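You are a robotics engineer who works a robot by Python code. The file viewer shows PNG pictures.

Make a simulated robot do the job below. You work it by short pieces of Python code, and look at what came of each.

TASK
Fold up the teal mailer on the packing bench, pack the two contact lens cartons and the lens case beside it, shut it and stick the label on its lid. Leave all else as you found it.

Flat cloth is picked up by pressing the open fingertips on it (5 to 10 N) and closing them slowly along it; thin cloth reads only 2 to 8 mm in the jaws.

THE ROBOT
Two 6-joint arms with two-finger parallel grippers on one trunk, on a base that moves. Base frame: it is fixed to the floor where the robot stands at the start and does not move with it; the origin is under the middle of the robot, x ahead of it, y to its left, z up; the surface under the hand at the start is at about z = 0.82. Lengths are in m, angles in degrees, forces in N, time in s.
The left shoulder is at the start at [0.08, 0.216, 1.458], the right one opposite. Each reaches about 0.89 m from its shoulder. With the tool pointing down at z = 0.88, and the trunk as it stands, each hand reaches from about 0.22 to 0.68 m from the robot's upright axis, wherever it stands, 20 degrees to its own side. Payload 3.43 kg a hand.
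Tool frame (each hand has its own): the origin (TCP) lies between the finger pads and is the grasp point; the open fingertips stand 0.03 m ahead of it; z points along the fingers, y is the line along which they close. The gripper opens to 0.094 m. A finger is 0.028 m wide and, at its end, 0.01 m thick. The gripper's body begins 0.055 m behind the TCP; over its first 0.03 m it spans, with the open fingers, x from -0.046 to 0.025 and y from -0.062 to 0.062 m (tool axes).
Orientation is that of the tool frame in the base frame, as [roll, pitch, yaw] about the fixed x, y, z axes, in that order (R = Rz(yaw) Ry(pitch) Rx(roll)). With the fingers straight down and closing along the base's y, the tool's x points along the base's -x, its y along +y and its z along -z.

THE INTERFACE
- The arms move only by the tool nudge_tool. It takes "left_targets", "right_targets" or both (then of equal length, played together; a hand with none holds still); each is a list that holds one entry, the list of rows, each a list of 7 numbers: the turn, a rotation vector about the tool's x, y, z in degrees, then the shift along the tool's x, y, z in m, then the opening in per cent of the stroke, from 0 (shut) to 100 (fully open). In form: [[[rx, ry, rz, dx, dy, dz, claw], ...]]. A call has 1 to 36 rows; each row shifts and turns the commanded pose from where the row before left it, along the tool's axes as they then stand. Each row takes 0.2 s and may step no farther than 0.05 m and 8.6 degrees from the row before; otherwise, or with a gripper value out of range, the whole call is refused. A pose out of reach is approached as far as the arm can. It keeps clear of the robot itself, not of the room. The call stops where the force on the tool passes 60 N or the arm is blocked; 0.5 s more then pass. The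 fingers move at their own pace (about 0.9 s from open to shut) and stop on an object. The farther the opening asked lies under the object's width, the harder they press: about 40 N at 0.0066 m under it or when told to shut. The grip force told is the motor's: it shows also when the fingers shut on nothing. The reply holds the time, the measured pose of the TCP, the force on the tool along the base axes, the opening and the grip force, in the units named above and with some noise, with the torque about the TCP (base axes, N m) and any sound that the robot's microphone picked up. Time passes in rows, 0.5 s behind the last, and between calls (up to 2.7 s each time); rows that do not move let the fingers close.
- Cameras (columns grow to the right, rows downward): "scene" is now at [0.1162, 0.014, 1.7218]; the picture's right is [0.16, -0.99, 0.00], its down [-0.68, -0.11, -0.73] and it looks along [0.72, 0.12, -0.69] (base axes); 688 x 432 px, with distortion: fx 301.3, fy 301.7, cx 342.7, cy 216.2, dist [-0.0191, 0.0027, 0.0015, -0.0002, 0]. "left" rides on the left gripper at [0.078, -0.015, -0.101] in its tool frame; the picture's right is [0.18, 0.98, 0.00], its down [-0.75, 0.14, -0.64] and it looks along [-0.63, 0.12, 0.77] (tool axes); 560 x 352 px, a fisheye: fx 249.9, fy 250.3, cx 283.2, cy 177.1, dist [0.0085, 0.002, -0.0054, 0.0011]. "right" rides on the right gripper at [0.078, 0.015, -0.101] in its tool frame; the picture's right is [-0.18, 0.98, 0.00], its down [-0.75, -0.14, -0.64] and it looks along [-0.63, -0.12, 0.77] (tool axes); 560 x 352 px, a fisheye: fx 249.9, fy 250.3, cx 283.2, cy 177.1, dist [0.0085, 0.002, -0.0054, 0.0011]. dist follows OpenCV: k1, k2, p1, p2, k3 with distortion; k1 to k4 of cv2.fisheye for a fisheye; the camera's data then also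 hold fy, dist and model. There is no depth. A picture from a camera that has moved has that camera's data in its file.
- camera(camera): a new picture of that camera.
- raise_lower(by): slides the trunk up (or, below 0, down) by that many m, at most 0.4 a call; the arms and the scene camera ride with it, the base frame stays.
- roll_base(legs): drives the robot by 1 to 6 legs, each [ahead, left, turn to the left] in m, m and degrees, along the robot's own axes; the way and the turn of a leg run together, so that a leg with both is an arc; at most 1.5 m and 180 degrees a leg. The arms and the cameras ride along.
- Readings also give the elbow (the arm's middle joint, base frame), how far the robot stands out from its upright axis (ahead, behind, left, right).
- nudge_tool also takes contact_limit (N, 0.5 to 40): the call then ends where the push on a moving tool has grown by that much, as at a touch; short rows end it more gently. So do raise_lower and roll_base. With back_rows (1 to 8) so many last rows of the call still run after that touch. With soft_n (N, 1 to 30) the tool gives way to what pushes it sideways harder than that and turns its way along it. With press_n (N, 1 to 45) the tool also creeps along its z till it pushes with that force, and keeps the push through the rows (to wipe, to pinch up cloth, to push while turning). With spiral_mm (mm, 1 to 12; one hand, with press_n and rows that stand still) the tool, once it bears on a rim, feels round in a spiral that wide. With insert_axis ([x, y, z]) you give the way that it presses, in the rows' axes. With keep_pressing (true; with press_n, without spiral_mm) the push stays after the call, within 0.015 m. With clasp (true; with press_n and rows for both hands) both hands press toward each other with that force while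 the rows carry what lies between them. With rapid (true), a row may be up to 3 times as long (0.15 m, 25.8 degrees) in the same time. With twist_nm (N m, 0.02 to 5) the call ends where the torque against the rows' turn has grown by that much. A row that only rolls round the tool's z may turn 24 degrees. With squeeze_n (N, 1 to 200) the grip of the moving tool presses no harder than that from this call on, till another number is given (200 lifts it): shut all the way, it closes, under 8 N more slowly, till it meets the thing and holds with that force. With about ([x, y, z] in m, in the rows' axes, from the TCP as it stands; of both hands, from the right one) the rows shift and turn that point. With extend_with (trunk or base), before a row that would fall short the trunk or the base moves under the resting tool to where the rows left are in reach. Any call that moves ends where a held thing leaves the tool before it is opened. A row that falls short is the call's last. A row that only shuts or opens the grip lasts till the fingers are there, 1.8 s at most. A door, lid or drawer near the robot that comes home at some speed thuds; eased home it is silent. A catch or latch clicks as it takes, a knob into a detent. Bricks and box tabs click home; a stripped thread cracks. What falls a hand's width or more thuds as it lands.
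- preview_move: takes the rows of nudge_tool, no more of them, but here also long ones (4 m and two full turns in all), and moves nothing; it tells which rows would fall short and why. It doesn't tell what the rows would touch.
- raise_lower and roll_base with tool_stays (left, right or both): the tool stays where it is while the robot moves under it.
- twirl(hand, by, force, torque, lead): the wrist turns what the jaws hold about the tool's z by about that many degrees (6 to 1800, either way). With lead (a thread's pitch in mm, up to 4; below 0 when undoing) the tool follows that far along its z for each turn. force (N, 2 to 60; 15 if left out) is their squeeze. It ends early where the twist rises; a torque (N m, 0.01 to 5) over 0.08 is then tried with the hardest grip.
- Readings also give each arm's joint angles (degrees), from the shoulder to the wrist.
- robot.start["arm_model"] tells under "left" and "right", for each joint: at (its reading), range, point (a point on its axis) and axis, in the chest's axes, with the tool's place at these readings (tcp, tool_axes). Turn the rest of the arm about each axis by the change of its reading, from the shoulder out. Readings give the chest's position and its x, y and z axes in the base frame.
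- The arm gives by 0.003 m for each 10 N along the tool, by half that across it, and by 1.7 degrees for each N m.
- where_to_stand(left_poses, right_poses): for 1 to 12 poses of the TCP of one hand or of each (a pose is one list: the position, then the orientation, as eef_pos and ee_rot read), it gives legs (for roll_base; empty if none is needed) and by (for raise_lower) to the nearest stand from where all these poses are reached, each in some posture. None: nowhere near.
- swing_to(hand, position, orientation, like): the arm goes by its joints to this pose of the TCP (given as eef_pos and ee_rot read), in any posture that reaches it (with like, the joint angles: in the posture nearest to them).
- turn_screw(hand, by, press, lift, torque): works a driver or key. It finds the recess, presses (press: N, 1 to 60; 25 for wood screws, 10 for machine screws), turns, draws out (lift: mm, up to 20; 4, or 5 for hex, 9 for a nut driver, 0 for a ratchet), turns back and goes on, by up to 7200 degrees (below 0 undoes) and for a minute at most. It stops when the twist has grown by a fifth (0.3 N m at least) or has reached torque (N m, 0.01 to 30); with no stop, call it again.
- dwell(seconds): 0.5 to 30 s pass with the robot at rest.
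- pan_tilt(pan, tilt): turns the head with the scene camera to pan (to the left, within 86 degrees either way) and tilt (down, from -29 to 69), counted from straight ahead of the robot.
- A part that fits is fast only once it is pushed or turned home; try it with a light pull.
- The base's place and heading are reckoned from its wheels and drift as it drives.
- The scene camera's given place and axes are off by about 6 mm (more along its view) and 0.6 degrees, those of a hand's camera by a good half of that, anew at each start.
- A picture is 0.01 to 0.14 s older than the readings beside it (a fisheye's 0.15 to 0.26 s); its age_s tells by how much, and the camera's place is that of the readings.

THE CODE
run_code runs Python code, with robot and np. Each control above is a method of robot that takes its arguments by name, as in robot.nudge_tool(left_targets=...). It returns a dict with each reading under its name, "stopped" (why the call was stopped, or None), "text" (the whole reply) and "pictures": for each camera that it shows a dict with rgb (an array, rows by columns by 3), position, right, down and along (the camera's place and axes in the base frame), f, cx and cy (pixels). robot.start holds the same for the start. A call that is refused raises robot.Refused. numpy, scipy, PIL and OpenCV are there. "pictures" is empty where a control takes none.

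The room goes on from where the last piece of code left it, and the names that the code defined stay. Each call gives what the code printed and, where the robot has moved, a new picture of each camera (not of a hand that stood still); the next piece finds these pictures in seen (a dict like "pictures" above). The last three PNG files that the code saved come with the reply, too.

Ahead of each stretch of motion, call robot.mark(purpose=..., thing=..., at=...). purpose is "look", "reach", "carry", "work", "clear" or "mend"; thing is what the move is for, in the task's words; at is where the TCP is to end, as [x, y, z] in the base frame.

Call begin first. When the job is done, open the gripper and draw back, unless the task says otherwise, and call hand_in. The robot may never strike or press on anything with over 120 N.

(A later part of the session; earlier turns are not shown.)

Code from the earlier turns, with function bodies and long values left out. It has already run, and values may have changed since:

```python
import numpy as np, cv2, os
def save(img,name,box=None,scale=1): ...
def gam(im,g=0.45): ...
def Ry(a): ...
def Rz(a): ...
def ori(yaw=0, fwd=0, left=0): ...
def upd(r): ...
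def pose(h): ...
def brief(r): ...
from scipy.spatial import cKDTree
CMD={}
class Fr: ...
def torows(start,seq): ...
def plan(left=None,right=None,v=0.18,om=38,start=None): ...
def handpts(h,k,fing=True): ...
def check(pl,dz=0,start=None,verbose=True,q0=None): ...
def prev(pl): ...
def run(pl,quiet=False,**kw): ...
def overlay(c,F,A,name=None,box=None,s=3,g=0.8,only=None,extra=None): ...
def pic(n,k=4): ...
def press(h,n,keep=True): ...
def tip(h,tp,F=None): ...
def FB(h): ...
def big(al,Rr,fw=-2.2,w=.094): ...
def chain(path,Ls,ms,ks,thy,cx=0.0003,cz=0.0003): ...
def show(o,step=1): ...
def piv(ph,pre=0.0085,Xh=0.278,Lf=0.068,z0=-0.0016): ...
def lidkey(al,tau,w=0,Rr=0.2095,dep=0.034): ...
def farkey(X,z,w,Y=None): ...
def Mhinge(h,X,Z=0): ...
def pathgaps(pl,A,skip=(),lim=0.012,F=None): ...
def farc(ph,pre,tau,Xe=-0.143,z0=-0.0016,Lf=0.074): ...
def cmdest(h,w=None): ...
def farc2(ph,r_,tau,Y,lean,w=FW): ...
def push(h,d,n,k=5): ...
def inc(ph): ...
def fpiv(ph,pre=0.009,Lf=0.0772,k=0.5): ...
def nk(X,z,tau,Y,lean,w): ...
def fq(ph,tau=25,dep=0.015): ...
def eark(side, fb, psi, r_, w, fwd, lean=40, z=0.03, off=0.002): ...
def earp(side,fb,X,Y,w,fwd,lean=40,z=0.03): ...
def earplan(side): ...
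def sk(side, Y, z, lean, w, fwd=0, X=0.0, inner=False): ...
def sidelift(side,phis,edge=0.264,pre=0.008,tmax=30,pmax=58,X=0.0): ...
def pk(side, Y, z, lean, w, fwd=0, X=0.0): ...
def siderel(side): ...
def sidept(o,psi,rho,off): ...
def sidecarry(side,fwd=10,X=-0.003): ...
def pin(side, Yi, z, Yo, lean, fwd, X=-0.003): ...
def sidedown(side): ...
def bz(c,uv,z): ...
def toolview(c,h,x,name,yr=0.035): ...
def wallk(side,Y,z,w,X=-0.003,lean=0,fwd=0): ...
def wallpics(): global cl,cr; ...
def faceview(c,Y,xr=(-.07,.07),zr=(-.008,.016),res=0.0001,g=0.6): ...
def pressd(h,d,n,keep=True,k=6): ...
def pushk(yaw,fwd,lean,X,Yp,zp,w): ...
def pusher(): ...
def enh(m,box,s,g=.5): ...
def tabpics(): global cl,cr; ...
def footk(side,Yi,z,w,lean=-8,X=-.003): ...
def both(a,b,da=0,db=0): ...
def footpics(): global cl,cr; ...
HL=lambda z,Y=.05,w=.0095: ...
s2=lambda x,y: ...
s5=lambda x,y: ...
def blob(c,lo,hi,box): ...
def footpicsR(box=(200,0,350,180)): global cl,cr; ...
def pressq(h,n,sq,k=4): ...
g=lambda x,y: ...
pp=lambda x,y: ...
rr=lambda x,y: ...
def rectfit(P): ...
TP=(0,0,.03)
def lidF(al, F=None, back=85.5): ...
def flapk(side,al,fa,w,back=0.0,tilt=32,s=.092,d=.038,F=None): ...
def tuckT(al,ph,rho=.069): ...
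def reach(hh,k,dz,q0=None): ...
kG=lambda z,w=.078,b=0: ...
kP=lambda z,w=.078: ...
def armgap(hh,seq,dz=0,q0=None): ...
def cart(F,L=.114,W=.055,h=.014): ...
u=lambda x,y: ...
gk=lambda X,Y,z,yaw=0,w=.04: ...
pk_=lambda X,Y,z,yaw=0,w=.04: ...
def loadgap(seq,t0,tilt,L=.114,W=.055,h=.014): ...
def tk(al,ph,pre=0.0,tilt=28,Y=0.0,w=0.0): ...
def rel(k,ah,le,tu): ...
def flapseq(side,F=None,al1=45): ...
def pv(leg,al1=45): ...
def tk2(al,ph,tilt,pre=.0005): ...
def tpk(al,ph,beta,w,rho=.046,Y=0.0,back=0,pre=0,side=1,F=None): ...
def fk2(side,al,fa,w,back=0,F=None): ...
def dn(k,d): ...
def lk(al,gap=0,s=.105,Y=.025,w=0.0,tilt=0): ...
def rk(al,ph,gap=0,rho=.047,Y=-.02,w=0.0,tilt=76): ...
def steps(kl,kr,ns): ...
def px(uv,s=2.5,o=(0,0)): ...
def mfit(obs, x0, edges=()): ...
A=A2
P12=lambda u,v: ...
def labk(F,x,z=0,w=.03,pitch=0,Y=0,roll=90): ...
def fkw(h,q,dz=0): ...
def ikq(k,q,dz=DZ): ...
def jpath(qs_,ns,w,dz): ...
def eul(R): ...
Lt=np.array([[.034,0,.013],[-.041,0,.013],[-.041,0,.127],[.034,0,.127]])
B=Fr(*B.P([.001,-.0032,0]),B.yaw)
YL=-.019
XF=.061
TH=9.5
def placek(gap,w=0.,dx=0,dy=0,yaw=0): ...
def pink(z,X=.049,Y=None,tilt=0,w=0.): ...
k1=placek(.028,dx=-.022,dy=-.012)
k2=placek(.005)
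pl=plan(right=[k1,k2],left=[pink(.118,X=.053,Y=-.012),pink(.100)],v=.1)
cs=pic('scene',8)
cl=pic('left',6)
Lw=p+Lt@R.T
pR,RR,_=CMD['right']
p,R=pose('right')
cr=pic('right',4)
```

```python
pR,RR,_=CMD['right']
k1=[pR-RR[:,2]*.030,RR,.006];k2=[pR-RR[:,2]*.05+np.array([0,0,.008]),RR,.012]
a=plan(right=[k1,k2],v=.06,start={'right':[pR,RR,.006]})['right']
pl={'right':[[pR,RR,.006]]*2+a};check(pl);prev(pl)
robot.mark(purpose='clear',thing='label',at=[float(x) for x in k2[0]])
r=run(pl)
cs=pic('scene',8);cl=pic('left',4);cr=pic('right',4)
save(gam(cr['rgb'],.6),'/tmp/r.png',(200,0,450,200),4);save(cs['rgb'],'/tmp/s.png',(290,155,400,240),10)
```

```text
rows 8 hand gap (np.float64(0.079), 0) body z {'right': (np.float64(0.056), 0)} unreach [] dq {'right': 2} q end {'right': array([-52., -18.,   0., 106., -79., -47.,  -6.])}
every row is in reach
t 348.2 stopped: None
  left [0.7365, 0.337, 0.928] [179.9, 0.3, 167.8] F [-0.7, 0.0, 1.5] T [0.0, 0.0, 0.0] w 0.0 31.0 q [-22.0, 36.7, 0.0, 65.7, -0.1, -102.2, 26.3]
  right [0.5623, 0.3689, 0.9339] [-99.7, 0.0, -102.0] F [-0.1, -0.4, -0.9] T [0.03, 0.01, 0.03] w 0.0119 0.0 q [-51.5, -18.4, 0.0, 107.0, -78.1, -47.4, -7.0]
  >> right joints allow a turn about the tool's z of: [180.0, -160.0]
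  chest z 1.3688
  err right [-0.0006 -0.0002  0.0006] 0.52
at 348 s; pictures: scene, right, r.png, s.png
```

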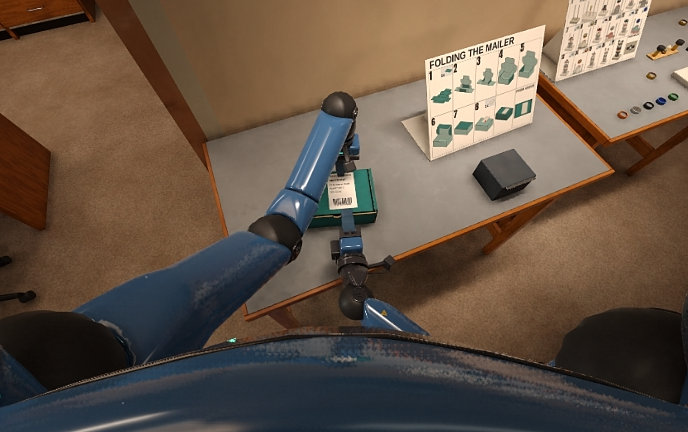

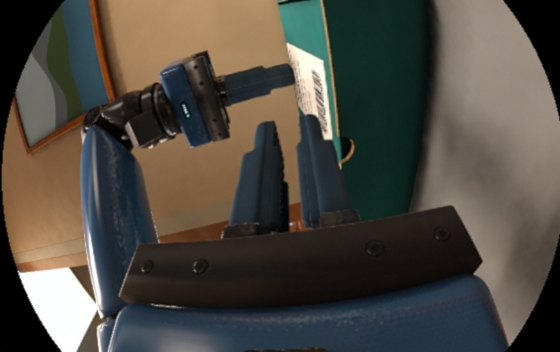

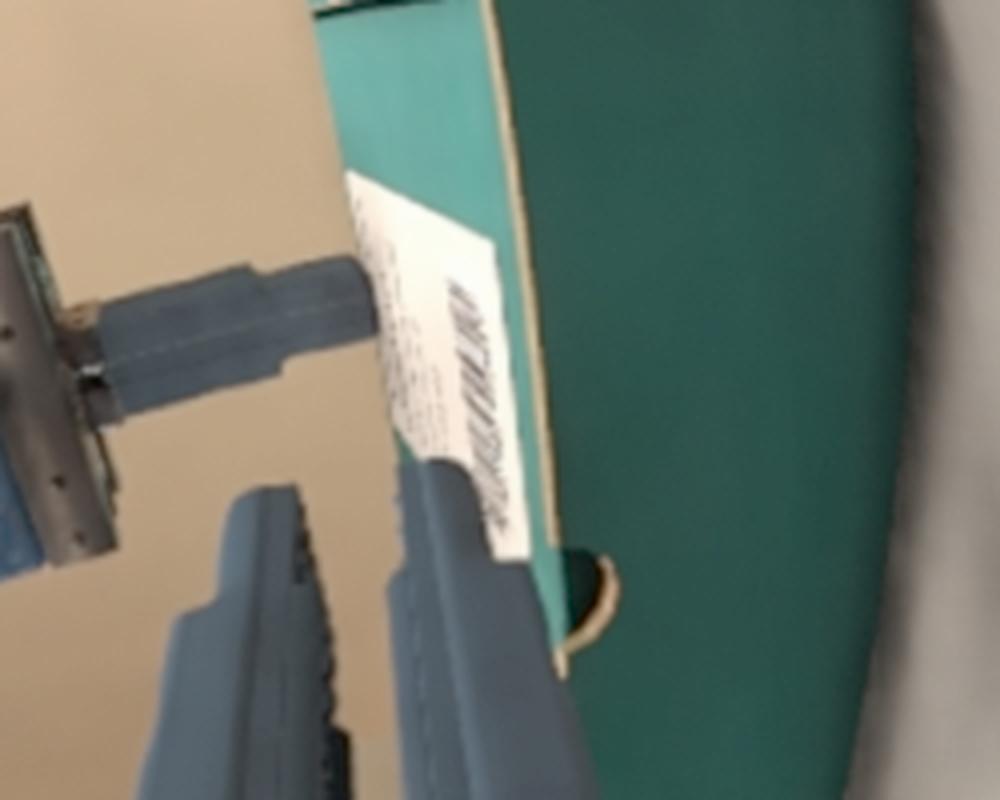

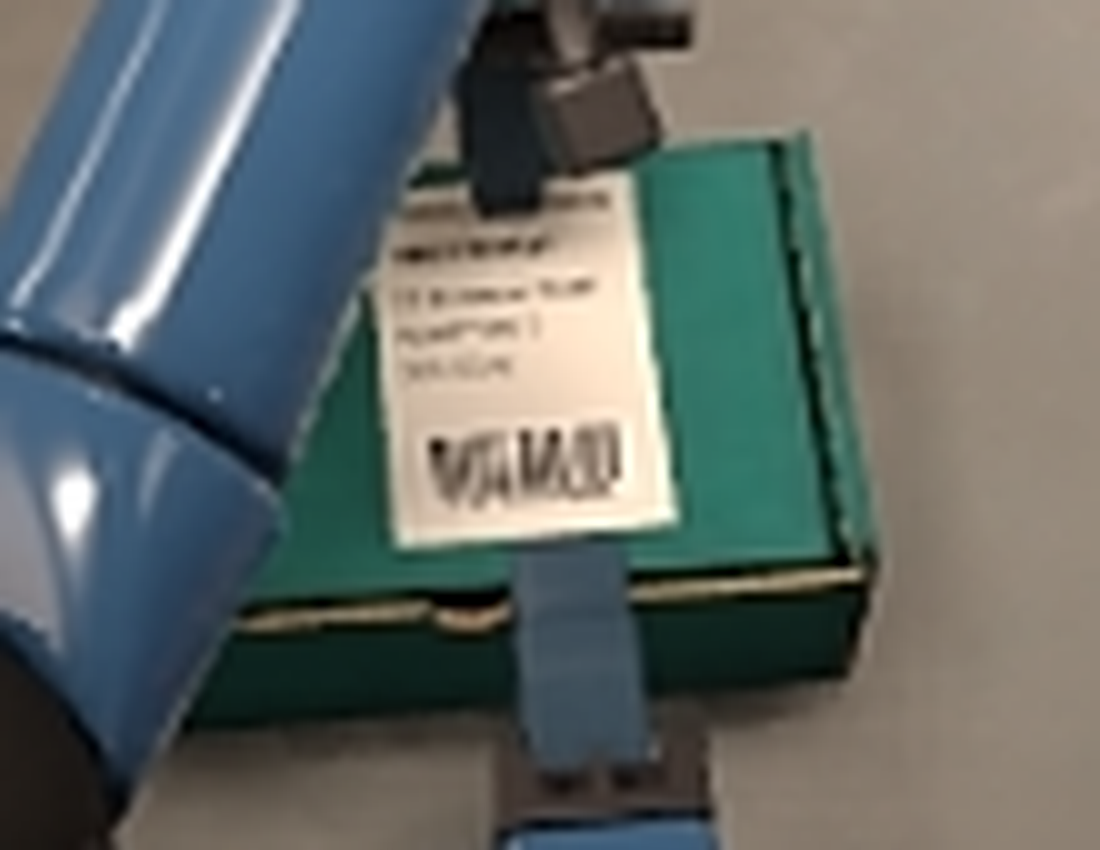

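```python
robot.mark(purpose='work',thing='label (press it on)',at=[float(x) for x in pink(.075,X=-.009)[0]])
r=press('left',10,False)
cmdest('left',0.)
kR=labk(B,-.115,.135,.094,pitch=8,Y=-.10)
kl=[pink(.084,X=.047),pink(.086,X=.02),pink(.084,X=-.007),pink(.0775,X=-.009)]
pl=both(plan(left=kl,v=.07)['left'],plan(right=[kR],v=.1)['right']);check(pl);pathgaps({'right':pl['right']},A,lim=.03)
t=robot.preview_move(**{h+'_targets':[torows(CMD[h],s)] for h,s in pl.items()})['text'];print(t)
if t.startswith('every'):
    r=run(pl);r=press('left',15,False);print(tip('left',(.014,0,.03),B))
cs=pic('scene',8);save(cs['rgb'],'/tmp/s.png',(290,155,400,240),10)
```

```text
t 349.7 stopped: None
  left [0.7365, 0.337, 0.9278] [-180.0, 0.4, 167.8] F [-0.6, 2.2, 11.0] T [0.04, 0.0, 0.01] w 0.0 31.5 q [-22.0, 36.8, 0.0, 65.4, -0.2, -101.9, 26.3]
  right [0.5626, 0.371, 0.9337] [-99.6, 0.0, -102.1] F [-0.5, 0.0, -1.0] T [0.02, -0.02, 0.03] w 0.0119 0.1 q [-51.4, -18.4, 0.0, 106.9, -78.2, -47.3, -6.9]
  >> left joints allow a turn about the tool's z of: [190.0, -140.0]
  chest z 1.3681
rows 7 hand gap (np.float64(0.04), 6) body z {'left': (np.float64(0.164), 6), 'right': (np.float64(0.075), 0)} unreach [] dq {'left': 4, 'right': 3} q end {'left': array([ -25.,   28.,    0.,   81.,    0., -109.,   29.]), 'right': array([-42., -31.,   0., 119., -79., -38.,  -7.])}
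  gaps right {'front': (0.025, 0)}
every row is in reach
t 351.5 stopped: None
  left [0.6777, 0.3505, 0.9256] [-180.0, 0.0, 167.9] F [-0.2, 0.0, -0.6] T [-0.03, -0.02, -0.02] w 0.0 31.1 q [-25.0, 27.5, 0.0, 81.4, 0.0, -108.9, 29.3]
  right [0.5147, 0.3018, 0.9613] [-98.3, -0.1, -102.1] F [-0.4, -0.3, -0.1] T [-0.01, 0.04, 0.01] w 0.0936 0.1 q [-42.0, -30.9, 0.0, 119.1, -78.9, -38.0, -7.8]
  >> left joints allow a turn about the tool's z of: [200.0, -140.0]
  >> right joints allow a turn about the tool's z of: [180.0, -160.0]
  chest z 1.3684
  err left [-0.0005  0.0018 -0.0036] 0.14
  err right [-0.      0.0005  0.0004] 0.34
t 352.9 stopped: None
  left [0.6782, 0.3483, 0.9261] [-179.9, 0.6, 167.8] F [-2.3, 3.2, 15.2] T [0.05, -0.16, 0.0] w 0.0 30.4 q [-25.1, 27.4, 0.0, 81.1, -0.3, -108.1, 29.3]
  right [0.5136, 0.3041, 0.9628] [-98.2, -0.2, -102.2] F [0.0, 0.0, 0.6] T [0.01, -0.05, -0.01] w 0.0936 0.0 q [-42.0, -30.9, 0.0, 119.0, -79.0, -38.0, -7.7]
  >> left joints allow a turn about the tool's z of: [200.0, -140.0]
  chest z 1.3684
[-0.0086 -0.0195  0.0743]
at 353 s; pictures: scene, right, left, s.png
```

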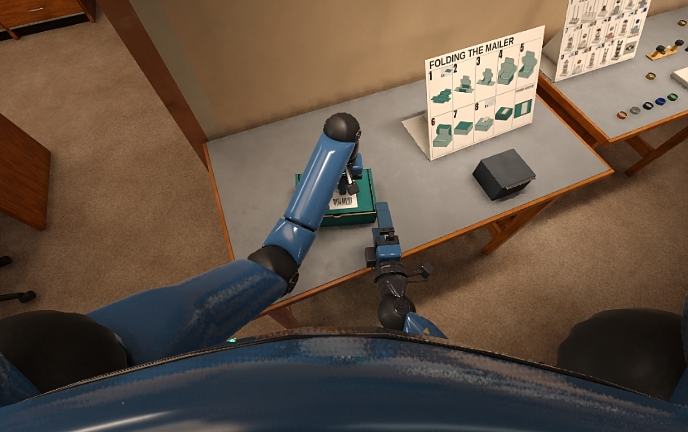

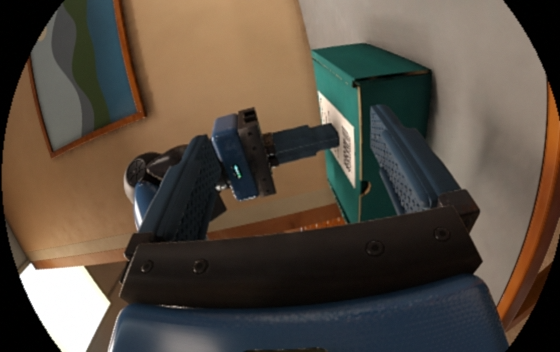

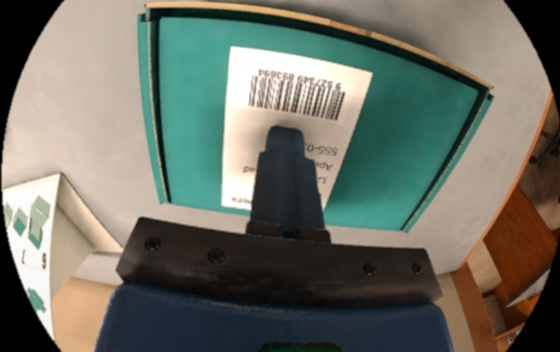

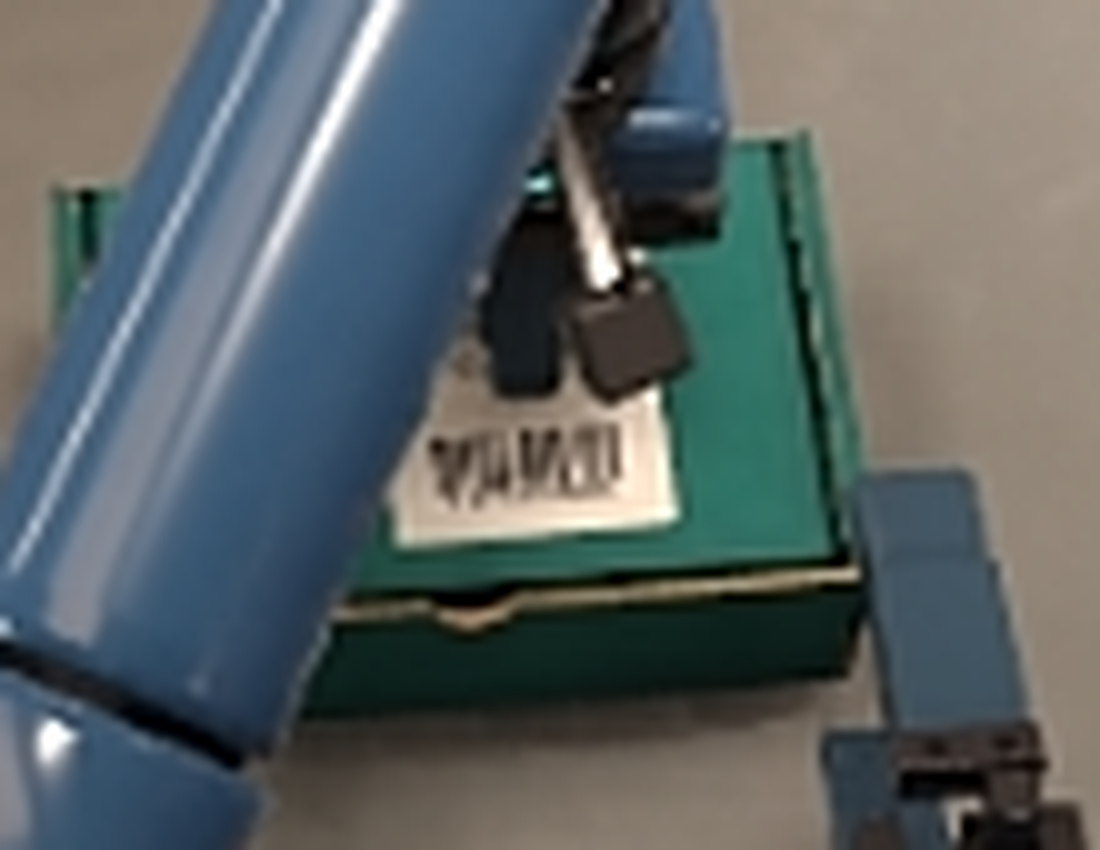

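```python
p,R=pose('left');CMD['left']=[p-np.array([0,0,.0015]),B.R@ori(0,0,0),0.]
p0=CMD['left'][0];R0=CMD['left'][1];ex=B.R[:,0]
kl=[[p0+[0,0,.011],R0,0.],[p0-ex*.034+[0,0,.011],R0,0.],[p0-ex*.037+[0,0,.003],R0,0.]]
pl=plan(left=kl,v=.06);check(pl);prev(pl)
robot.mark(purpose='work',thing='label (press it on)',at=[float(x) for x in kl[-1][0]])
r=run(pl);r=press('left',12,False);print(tip('left',(.014,0,.03),B))
```

```text
rows 6 hand gap (np.float64(0.036), 4) body z {'left': (np.float64(0.163), 5)} unreach [] dq {'left': 2} q end {'left': array([ -27.,   23.,    0.,   89.,    0., -112.,   31.])}
every row is in reach
t 354.4 stopped: None
  left [0.6412, 0.3575, 0.9255] [-180.0, 0.4, 167.8] F [-0.3, -0.1, 5.4] T [0.0, -0.1, 0.03] w 0.0 31.2 q [-27.1, 22.3, 0.0, 89.3, -0.1, -111.3, 31.4]
  right [0.5141, 0.302, 0.9623] [-98.3, -0.3, -102.2] F [0.2, 1.1, 0.4] T [-0.01, -0.02, -0.03] w 0.0936 0.1 q [-42.0, -30.9, 0.0, 119.0, -79.0, -38.0, -7.7]
  >> left joints allow a turn about the tool's z of: [200.0, -140.0]
  chest z 1.369
  err left [-0.0008  0.0014 -0.0021] 0.4
t 355.8 stopped: None
  left [0.641, 0.3574, 0.9252] [-179.9, 0.7, 167.9] F [1.7, 1.5, 11.6] T [0.07, -0.2, 0.04] w 0.0 31.8 q [-27.2, 22.2, 0.0, 89.4, -0.4, -111.0, 31.4]
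  right [0.5136, 0.3022, 0.9623] [-98.2, -0.2, -102.2] F [0.0, 0.0, 0.4] T [0.01, 0.0, -0.01] w 0.0936 0.0 q [-42.0, -30.9, 0.0, 119.0, -79.0, -38.0, -7.7]
  >> left joints allow a turn about the tool's z of: [200.0, -140.0]
  chest z 1.3687
[-0.0468 -0.0185  0.0733]
at 356 s; pictures: scene, left
```

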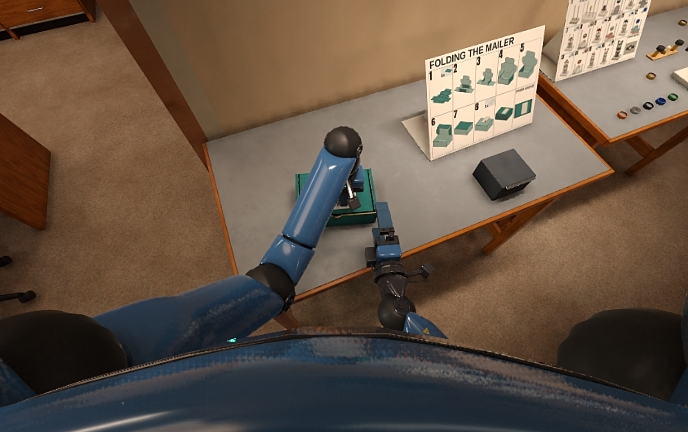

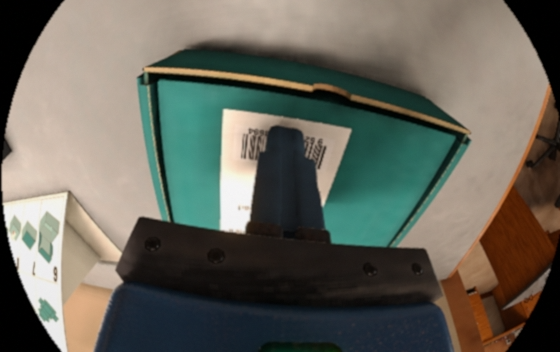

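```python
p,R=pose('left');CMD['left']=[p-np.array([0,0,.002]),B.R@ori(0,0,0),0.]
kl=[B.key([-.033,-.015,.098],ori(0,5,0),.0,TP),B.key([-.035,.06,.135],ori(0,15,0),.04,TP),B.key([-.05,.19,.15],ori(0,24,0),.094,TP)]
pl=plan(left=kl,v=.16);check(pl);pathgaps(pl,A,lim=.02)
t=robot.preview_move(left_targets=[torows(CMD['left'],pl['left'])])['text'];print(t)
if t.startswith('every'):
    robot.mark(purpose='clear',thing='teal mailer',at=[float(x) for x in kl[-1][0]+[0,0,.12]])
    r=run(pl)
    r=upd(robot.raise_lower(by=.12));brief(r)
    cs=pic('scene',10);save(cs['rgb'],'/tmp/s.png',(280,170,400,260),10)
    save(cs['rgb'],'/tmp/a.png',None,2)
```

```text
rows 9 hand gap (np.float64(0.039), 0) body z {'left': (np.float64(0.173), 0)} unreach [] dq {'left': 8} q end {'left': array([  -4.,    0.,    0.,  131.,   -3., -107.,    6.])}
  gaps left {'lid': (0.015, 0)}
every row is in reach
t 358.1 stopped: None
  left [0.6575, 0.5663, 0.9945] [-179.7, 23.8, 167.7] F [-1.0, 0.9, 0.4] T [-0.02, -0.02, 0.01] w 0.0938 0.0 q [-3.6, -0.2, 0.0, 130.4, -3.1, -106.4, 6.3]
  right [0.5145, 0.3015, 0.9619] [-98.3, -0.1, -102.1] F [-0.9, 0.4, 0.7] T [0.0, 0.02, -0.02] w 0.0936 0.1 q [-42.0, -30.9, 0.0, 119.0, -79.0, -38.0, -7.7]
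  >> left joints allow a turn about the tool's z of: [170.0, -160.0]
  chest z 1.3701
  err left [ 0.0007 -0.0009 -0.0046] 0.39
t 360.1 stopped: None
  left [0.6574, 0.5666, 1.1149] [-179.8, 23.8, 167.7] F [-0.1, 0.1, -0.5] T [0.01, 0.0, -0.03] w 0.0938 0.0 q [-3.6, -0.1, 0.0, 130.5, -3.1, -106.7, 6.2]
  right [0.5148, 0.3023, 1.0817] [-98.3, -0.1, -102.2] F [-0.1, 0.3, 0.0] T [-0.04, 0.01, -0.04] w 0.0936 0.1 q [-42.1, -31.0, 0.0, 119.2, -78.8, -38.1, -8.0]
  chest z 1.487
at 360 s; pictures: scene, right, left, s.png, a.png
```

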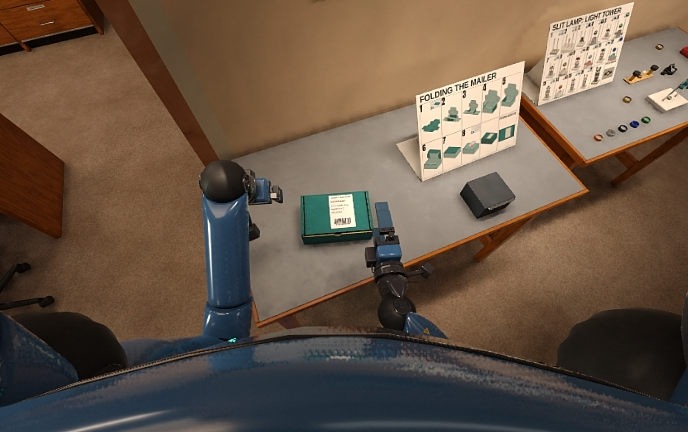

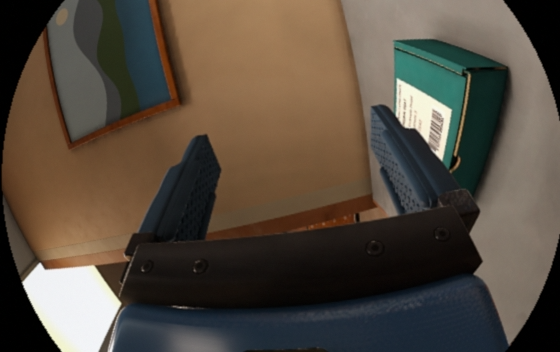

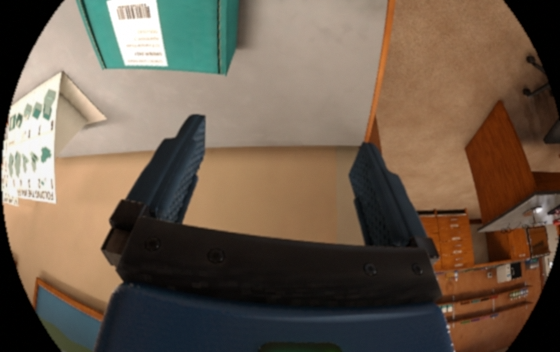

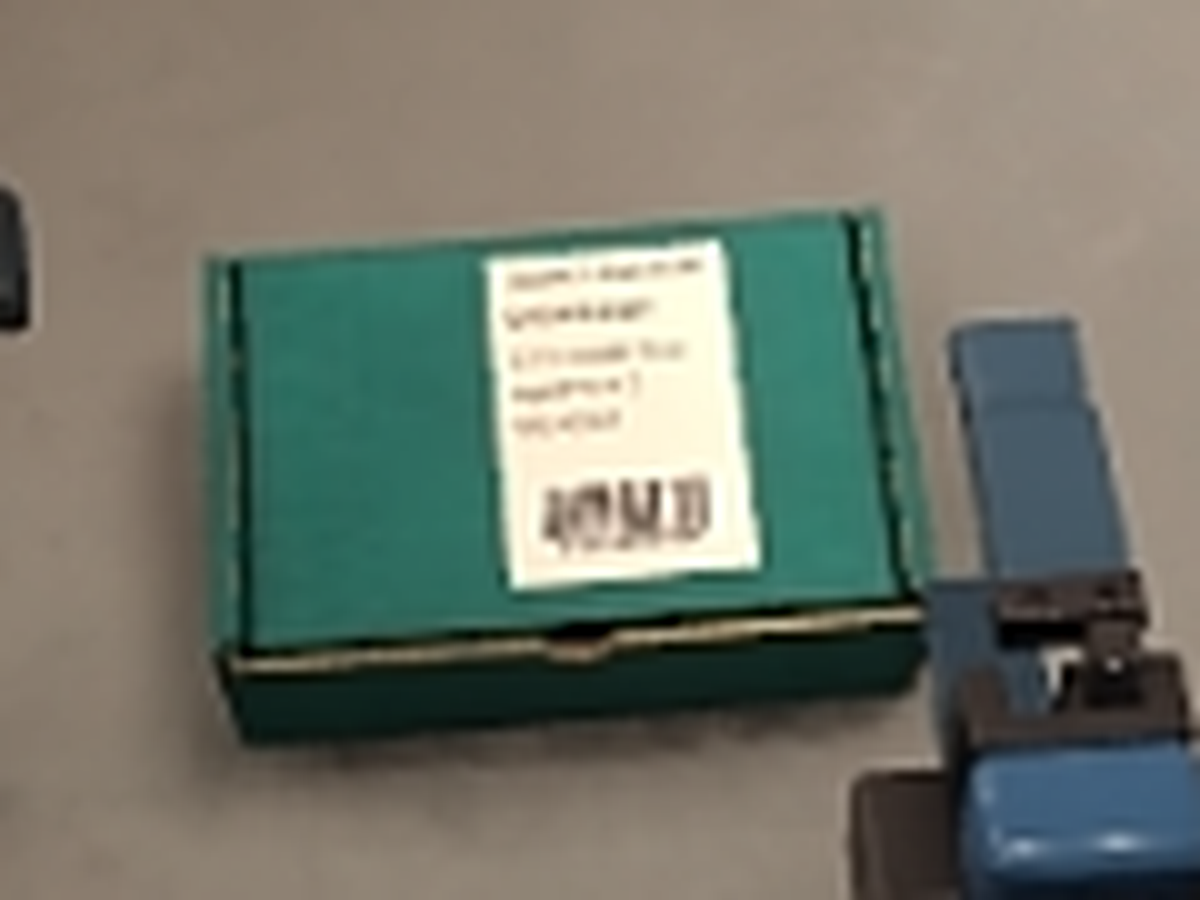

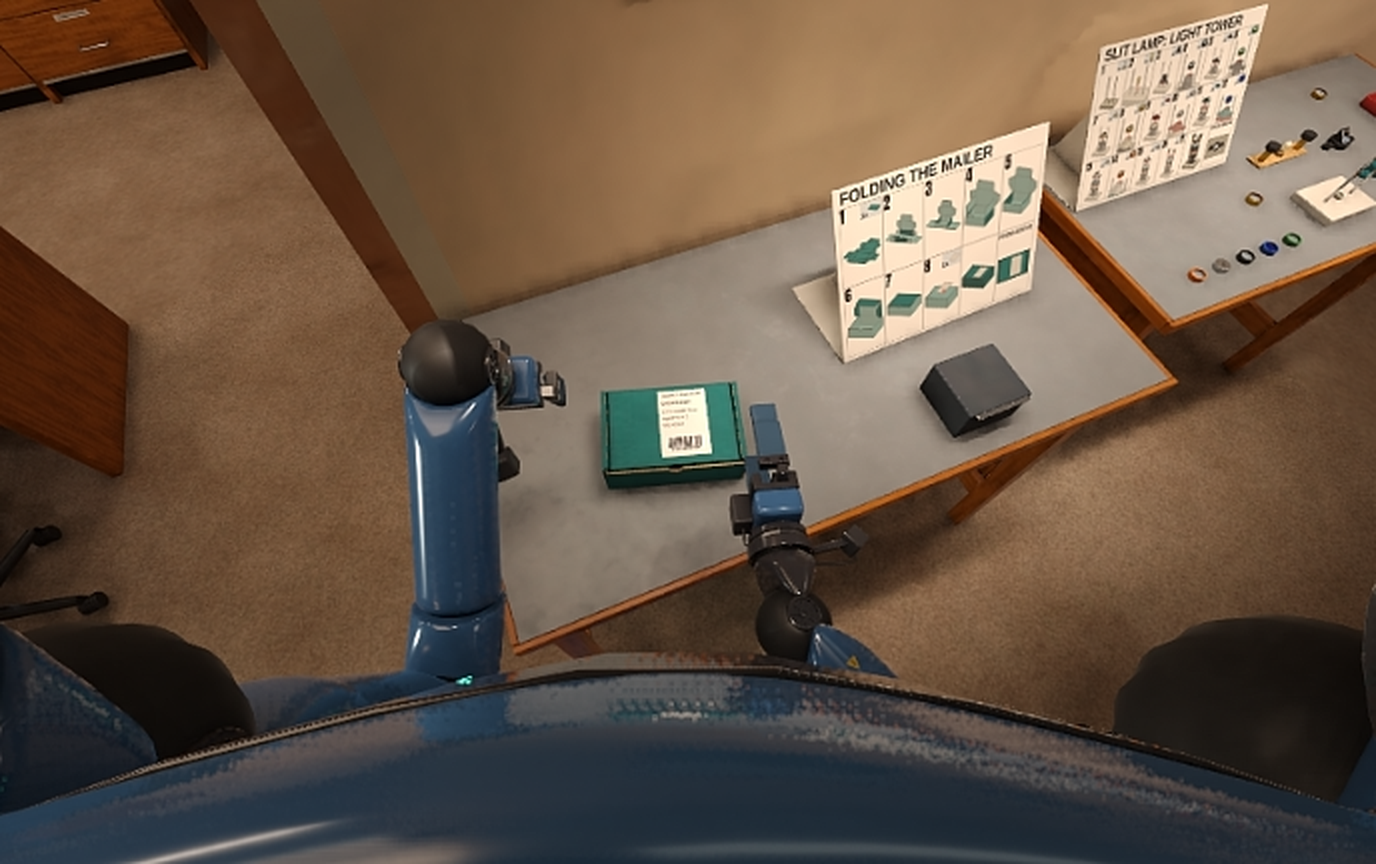

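Request:
hand_in()

```text
Handed in.
```

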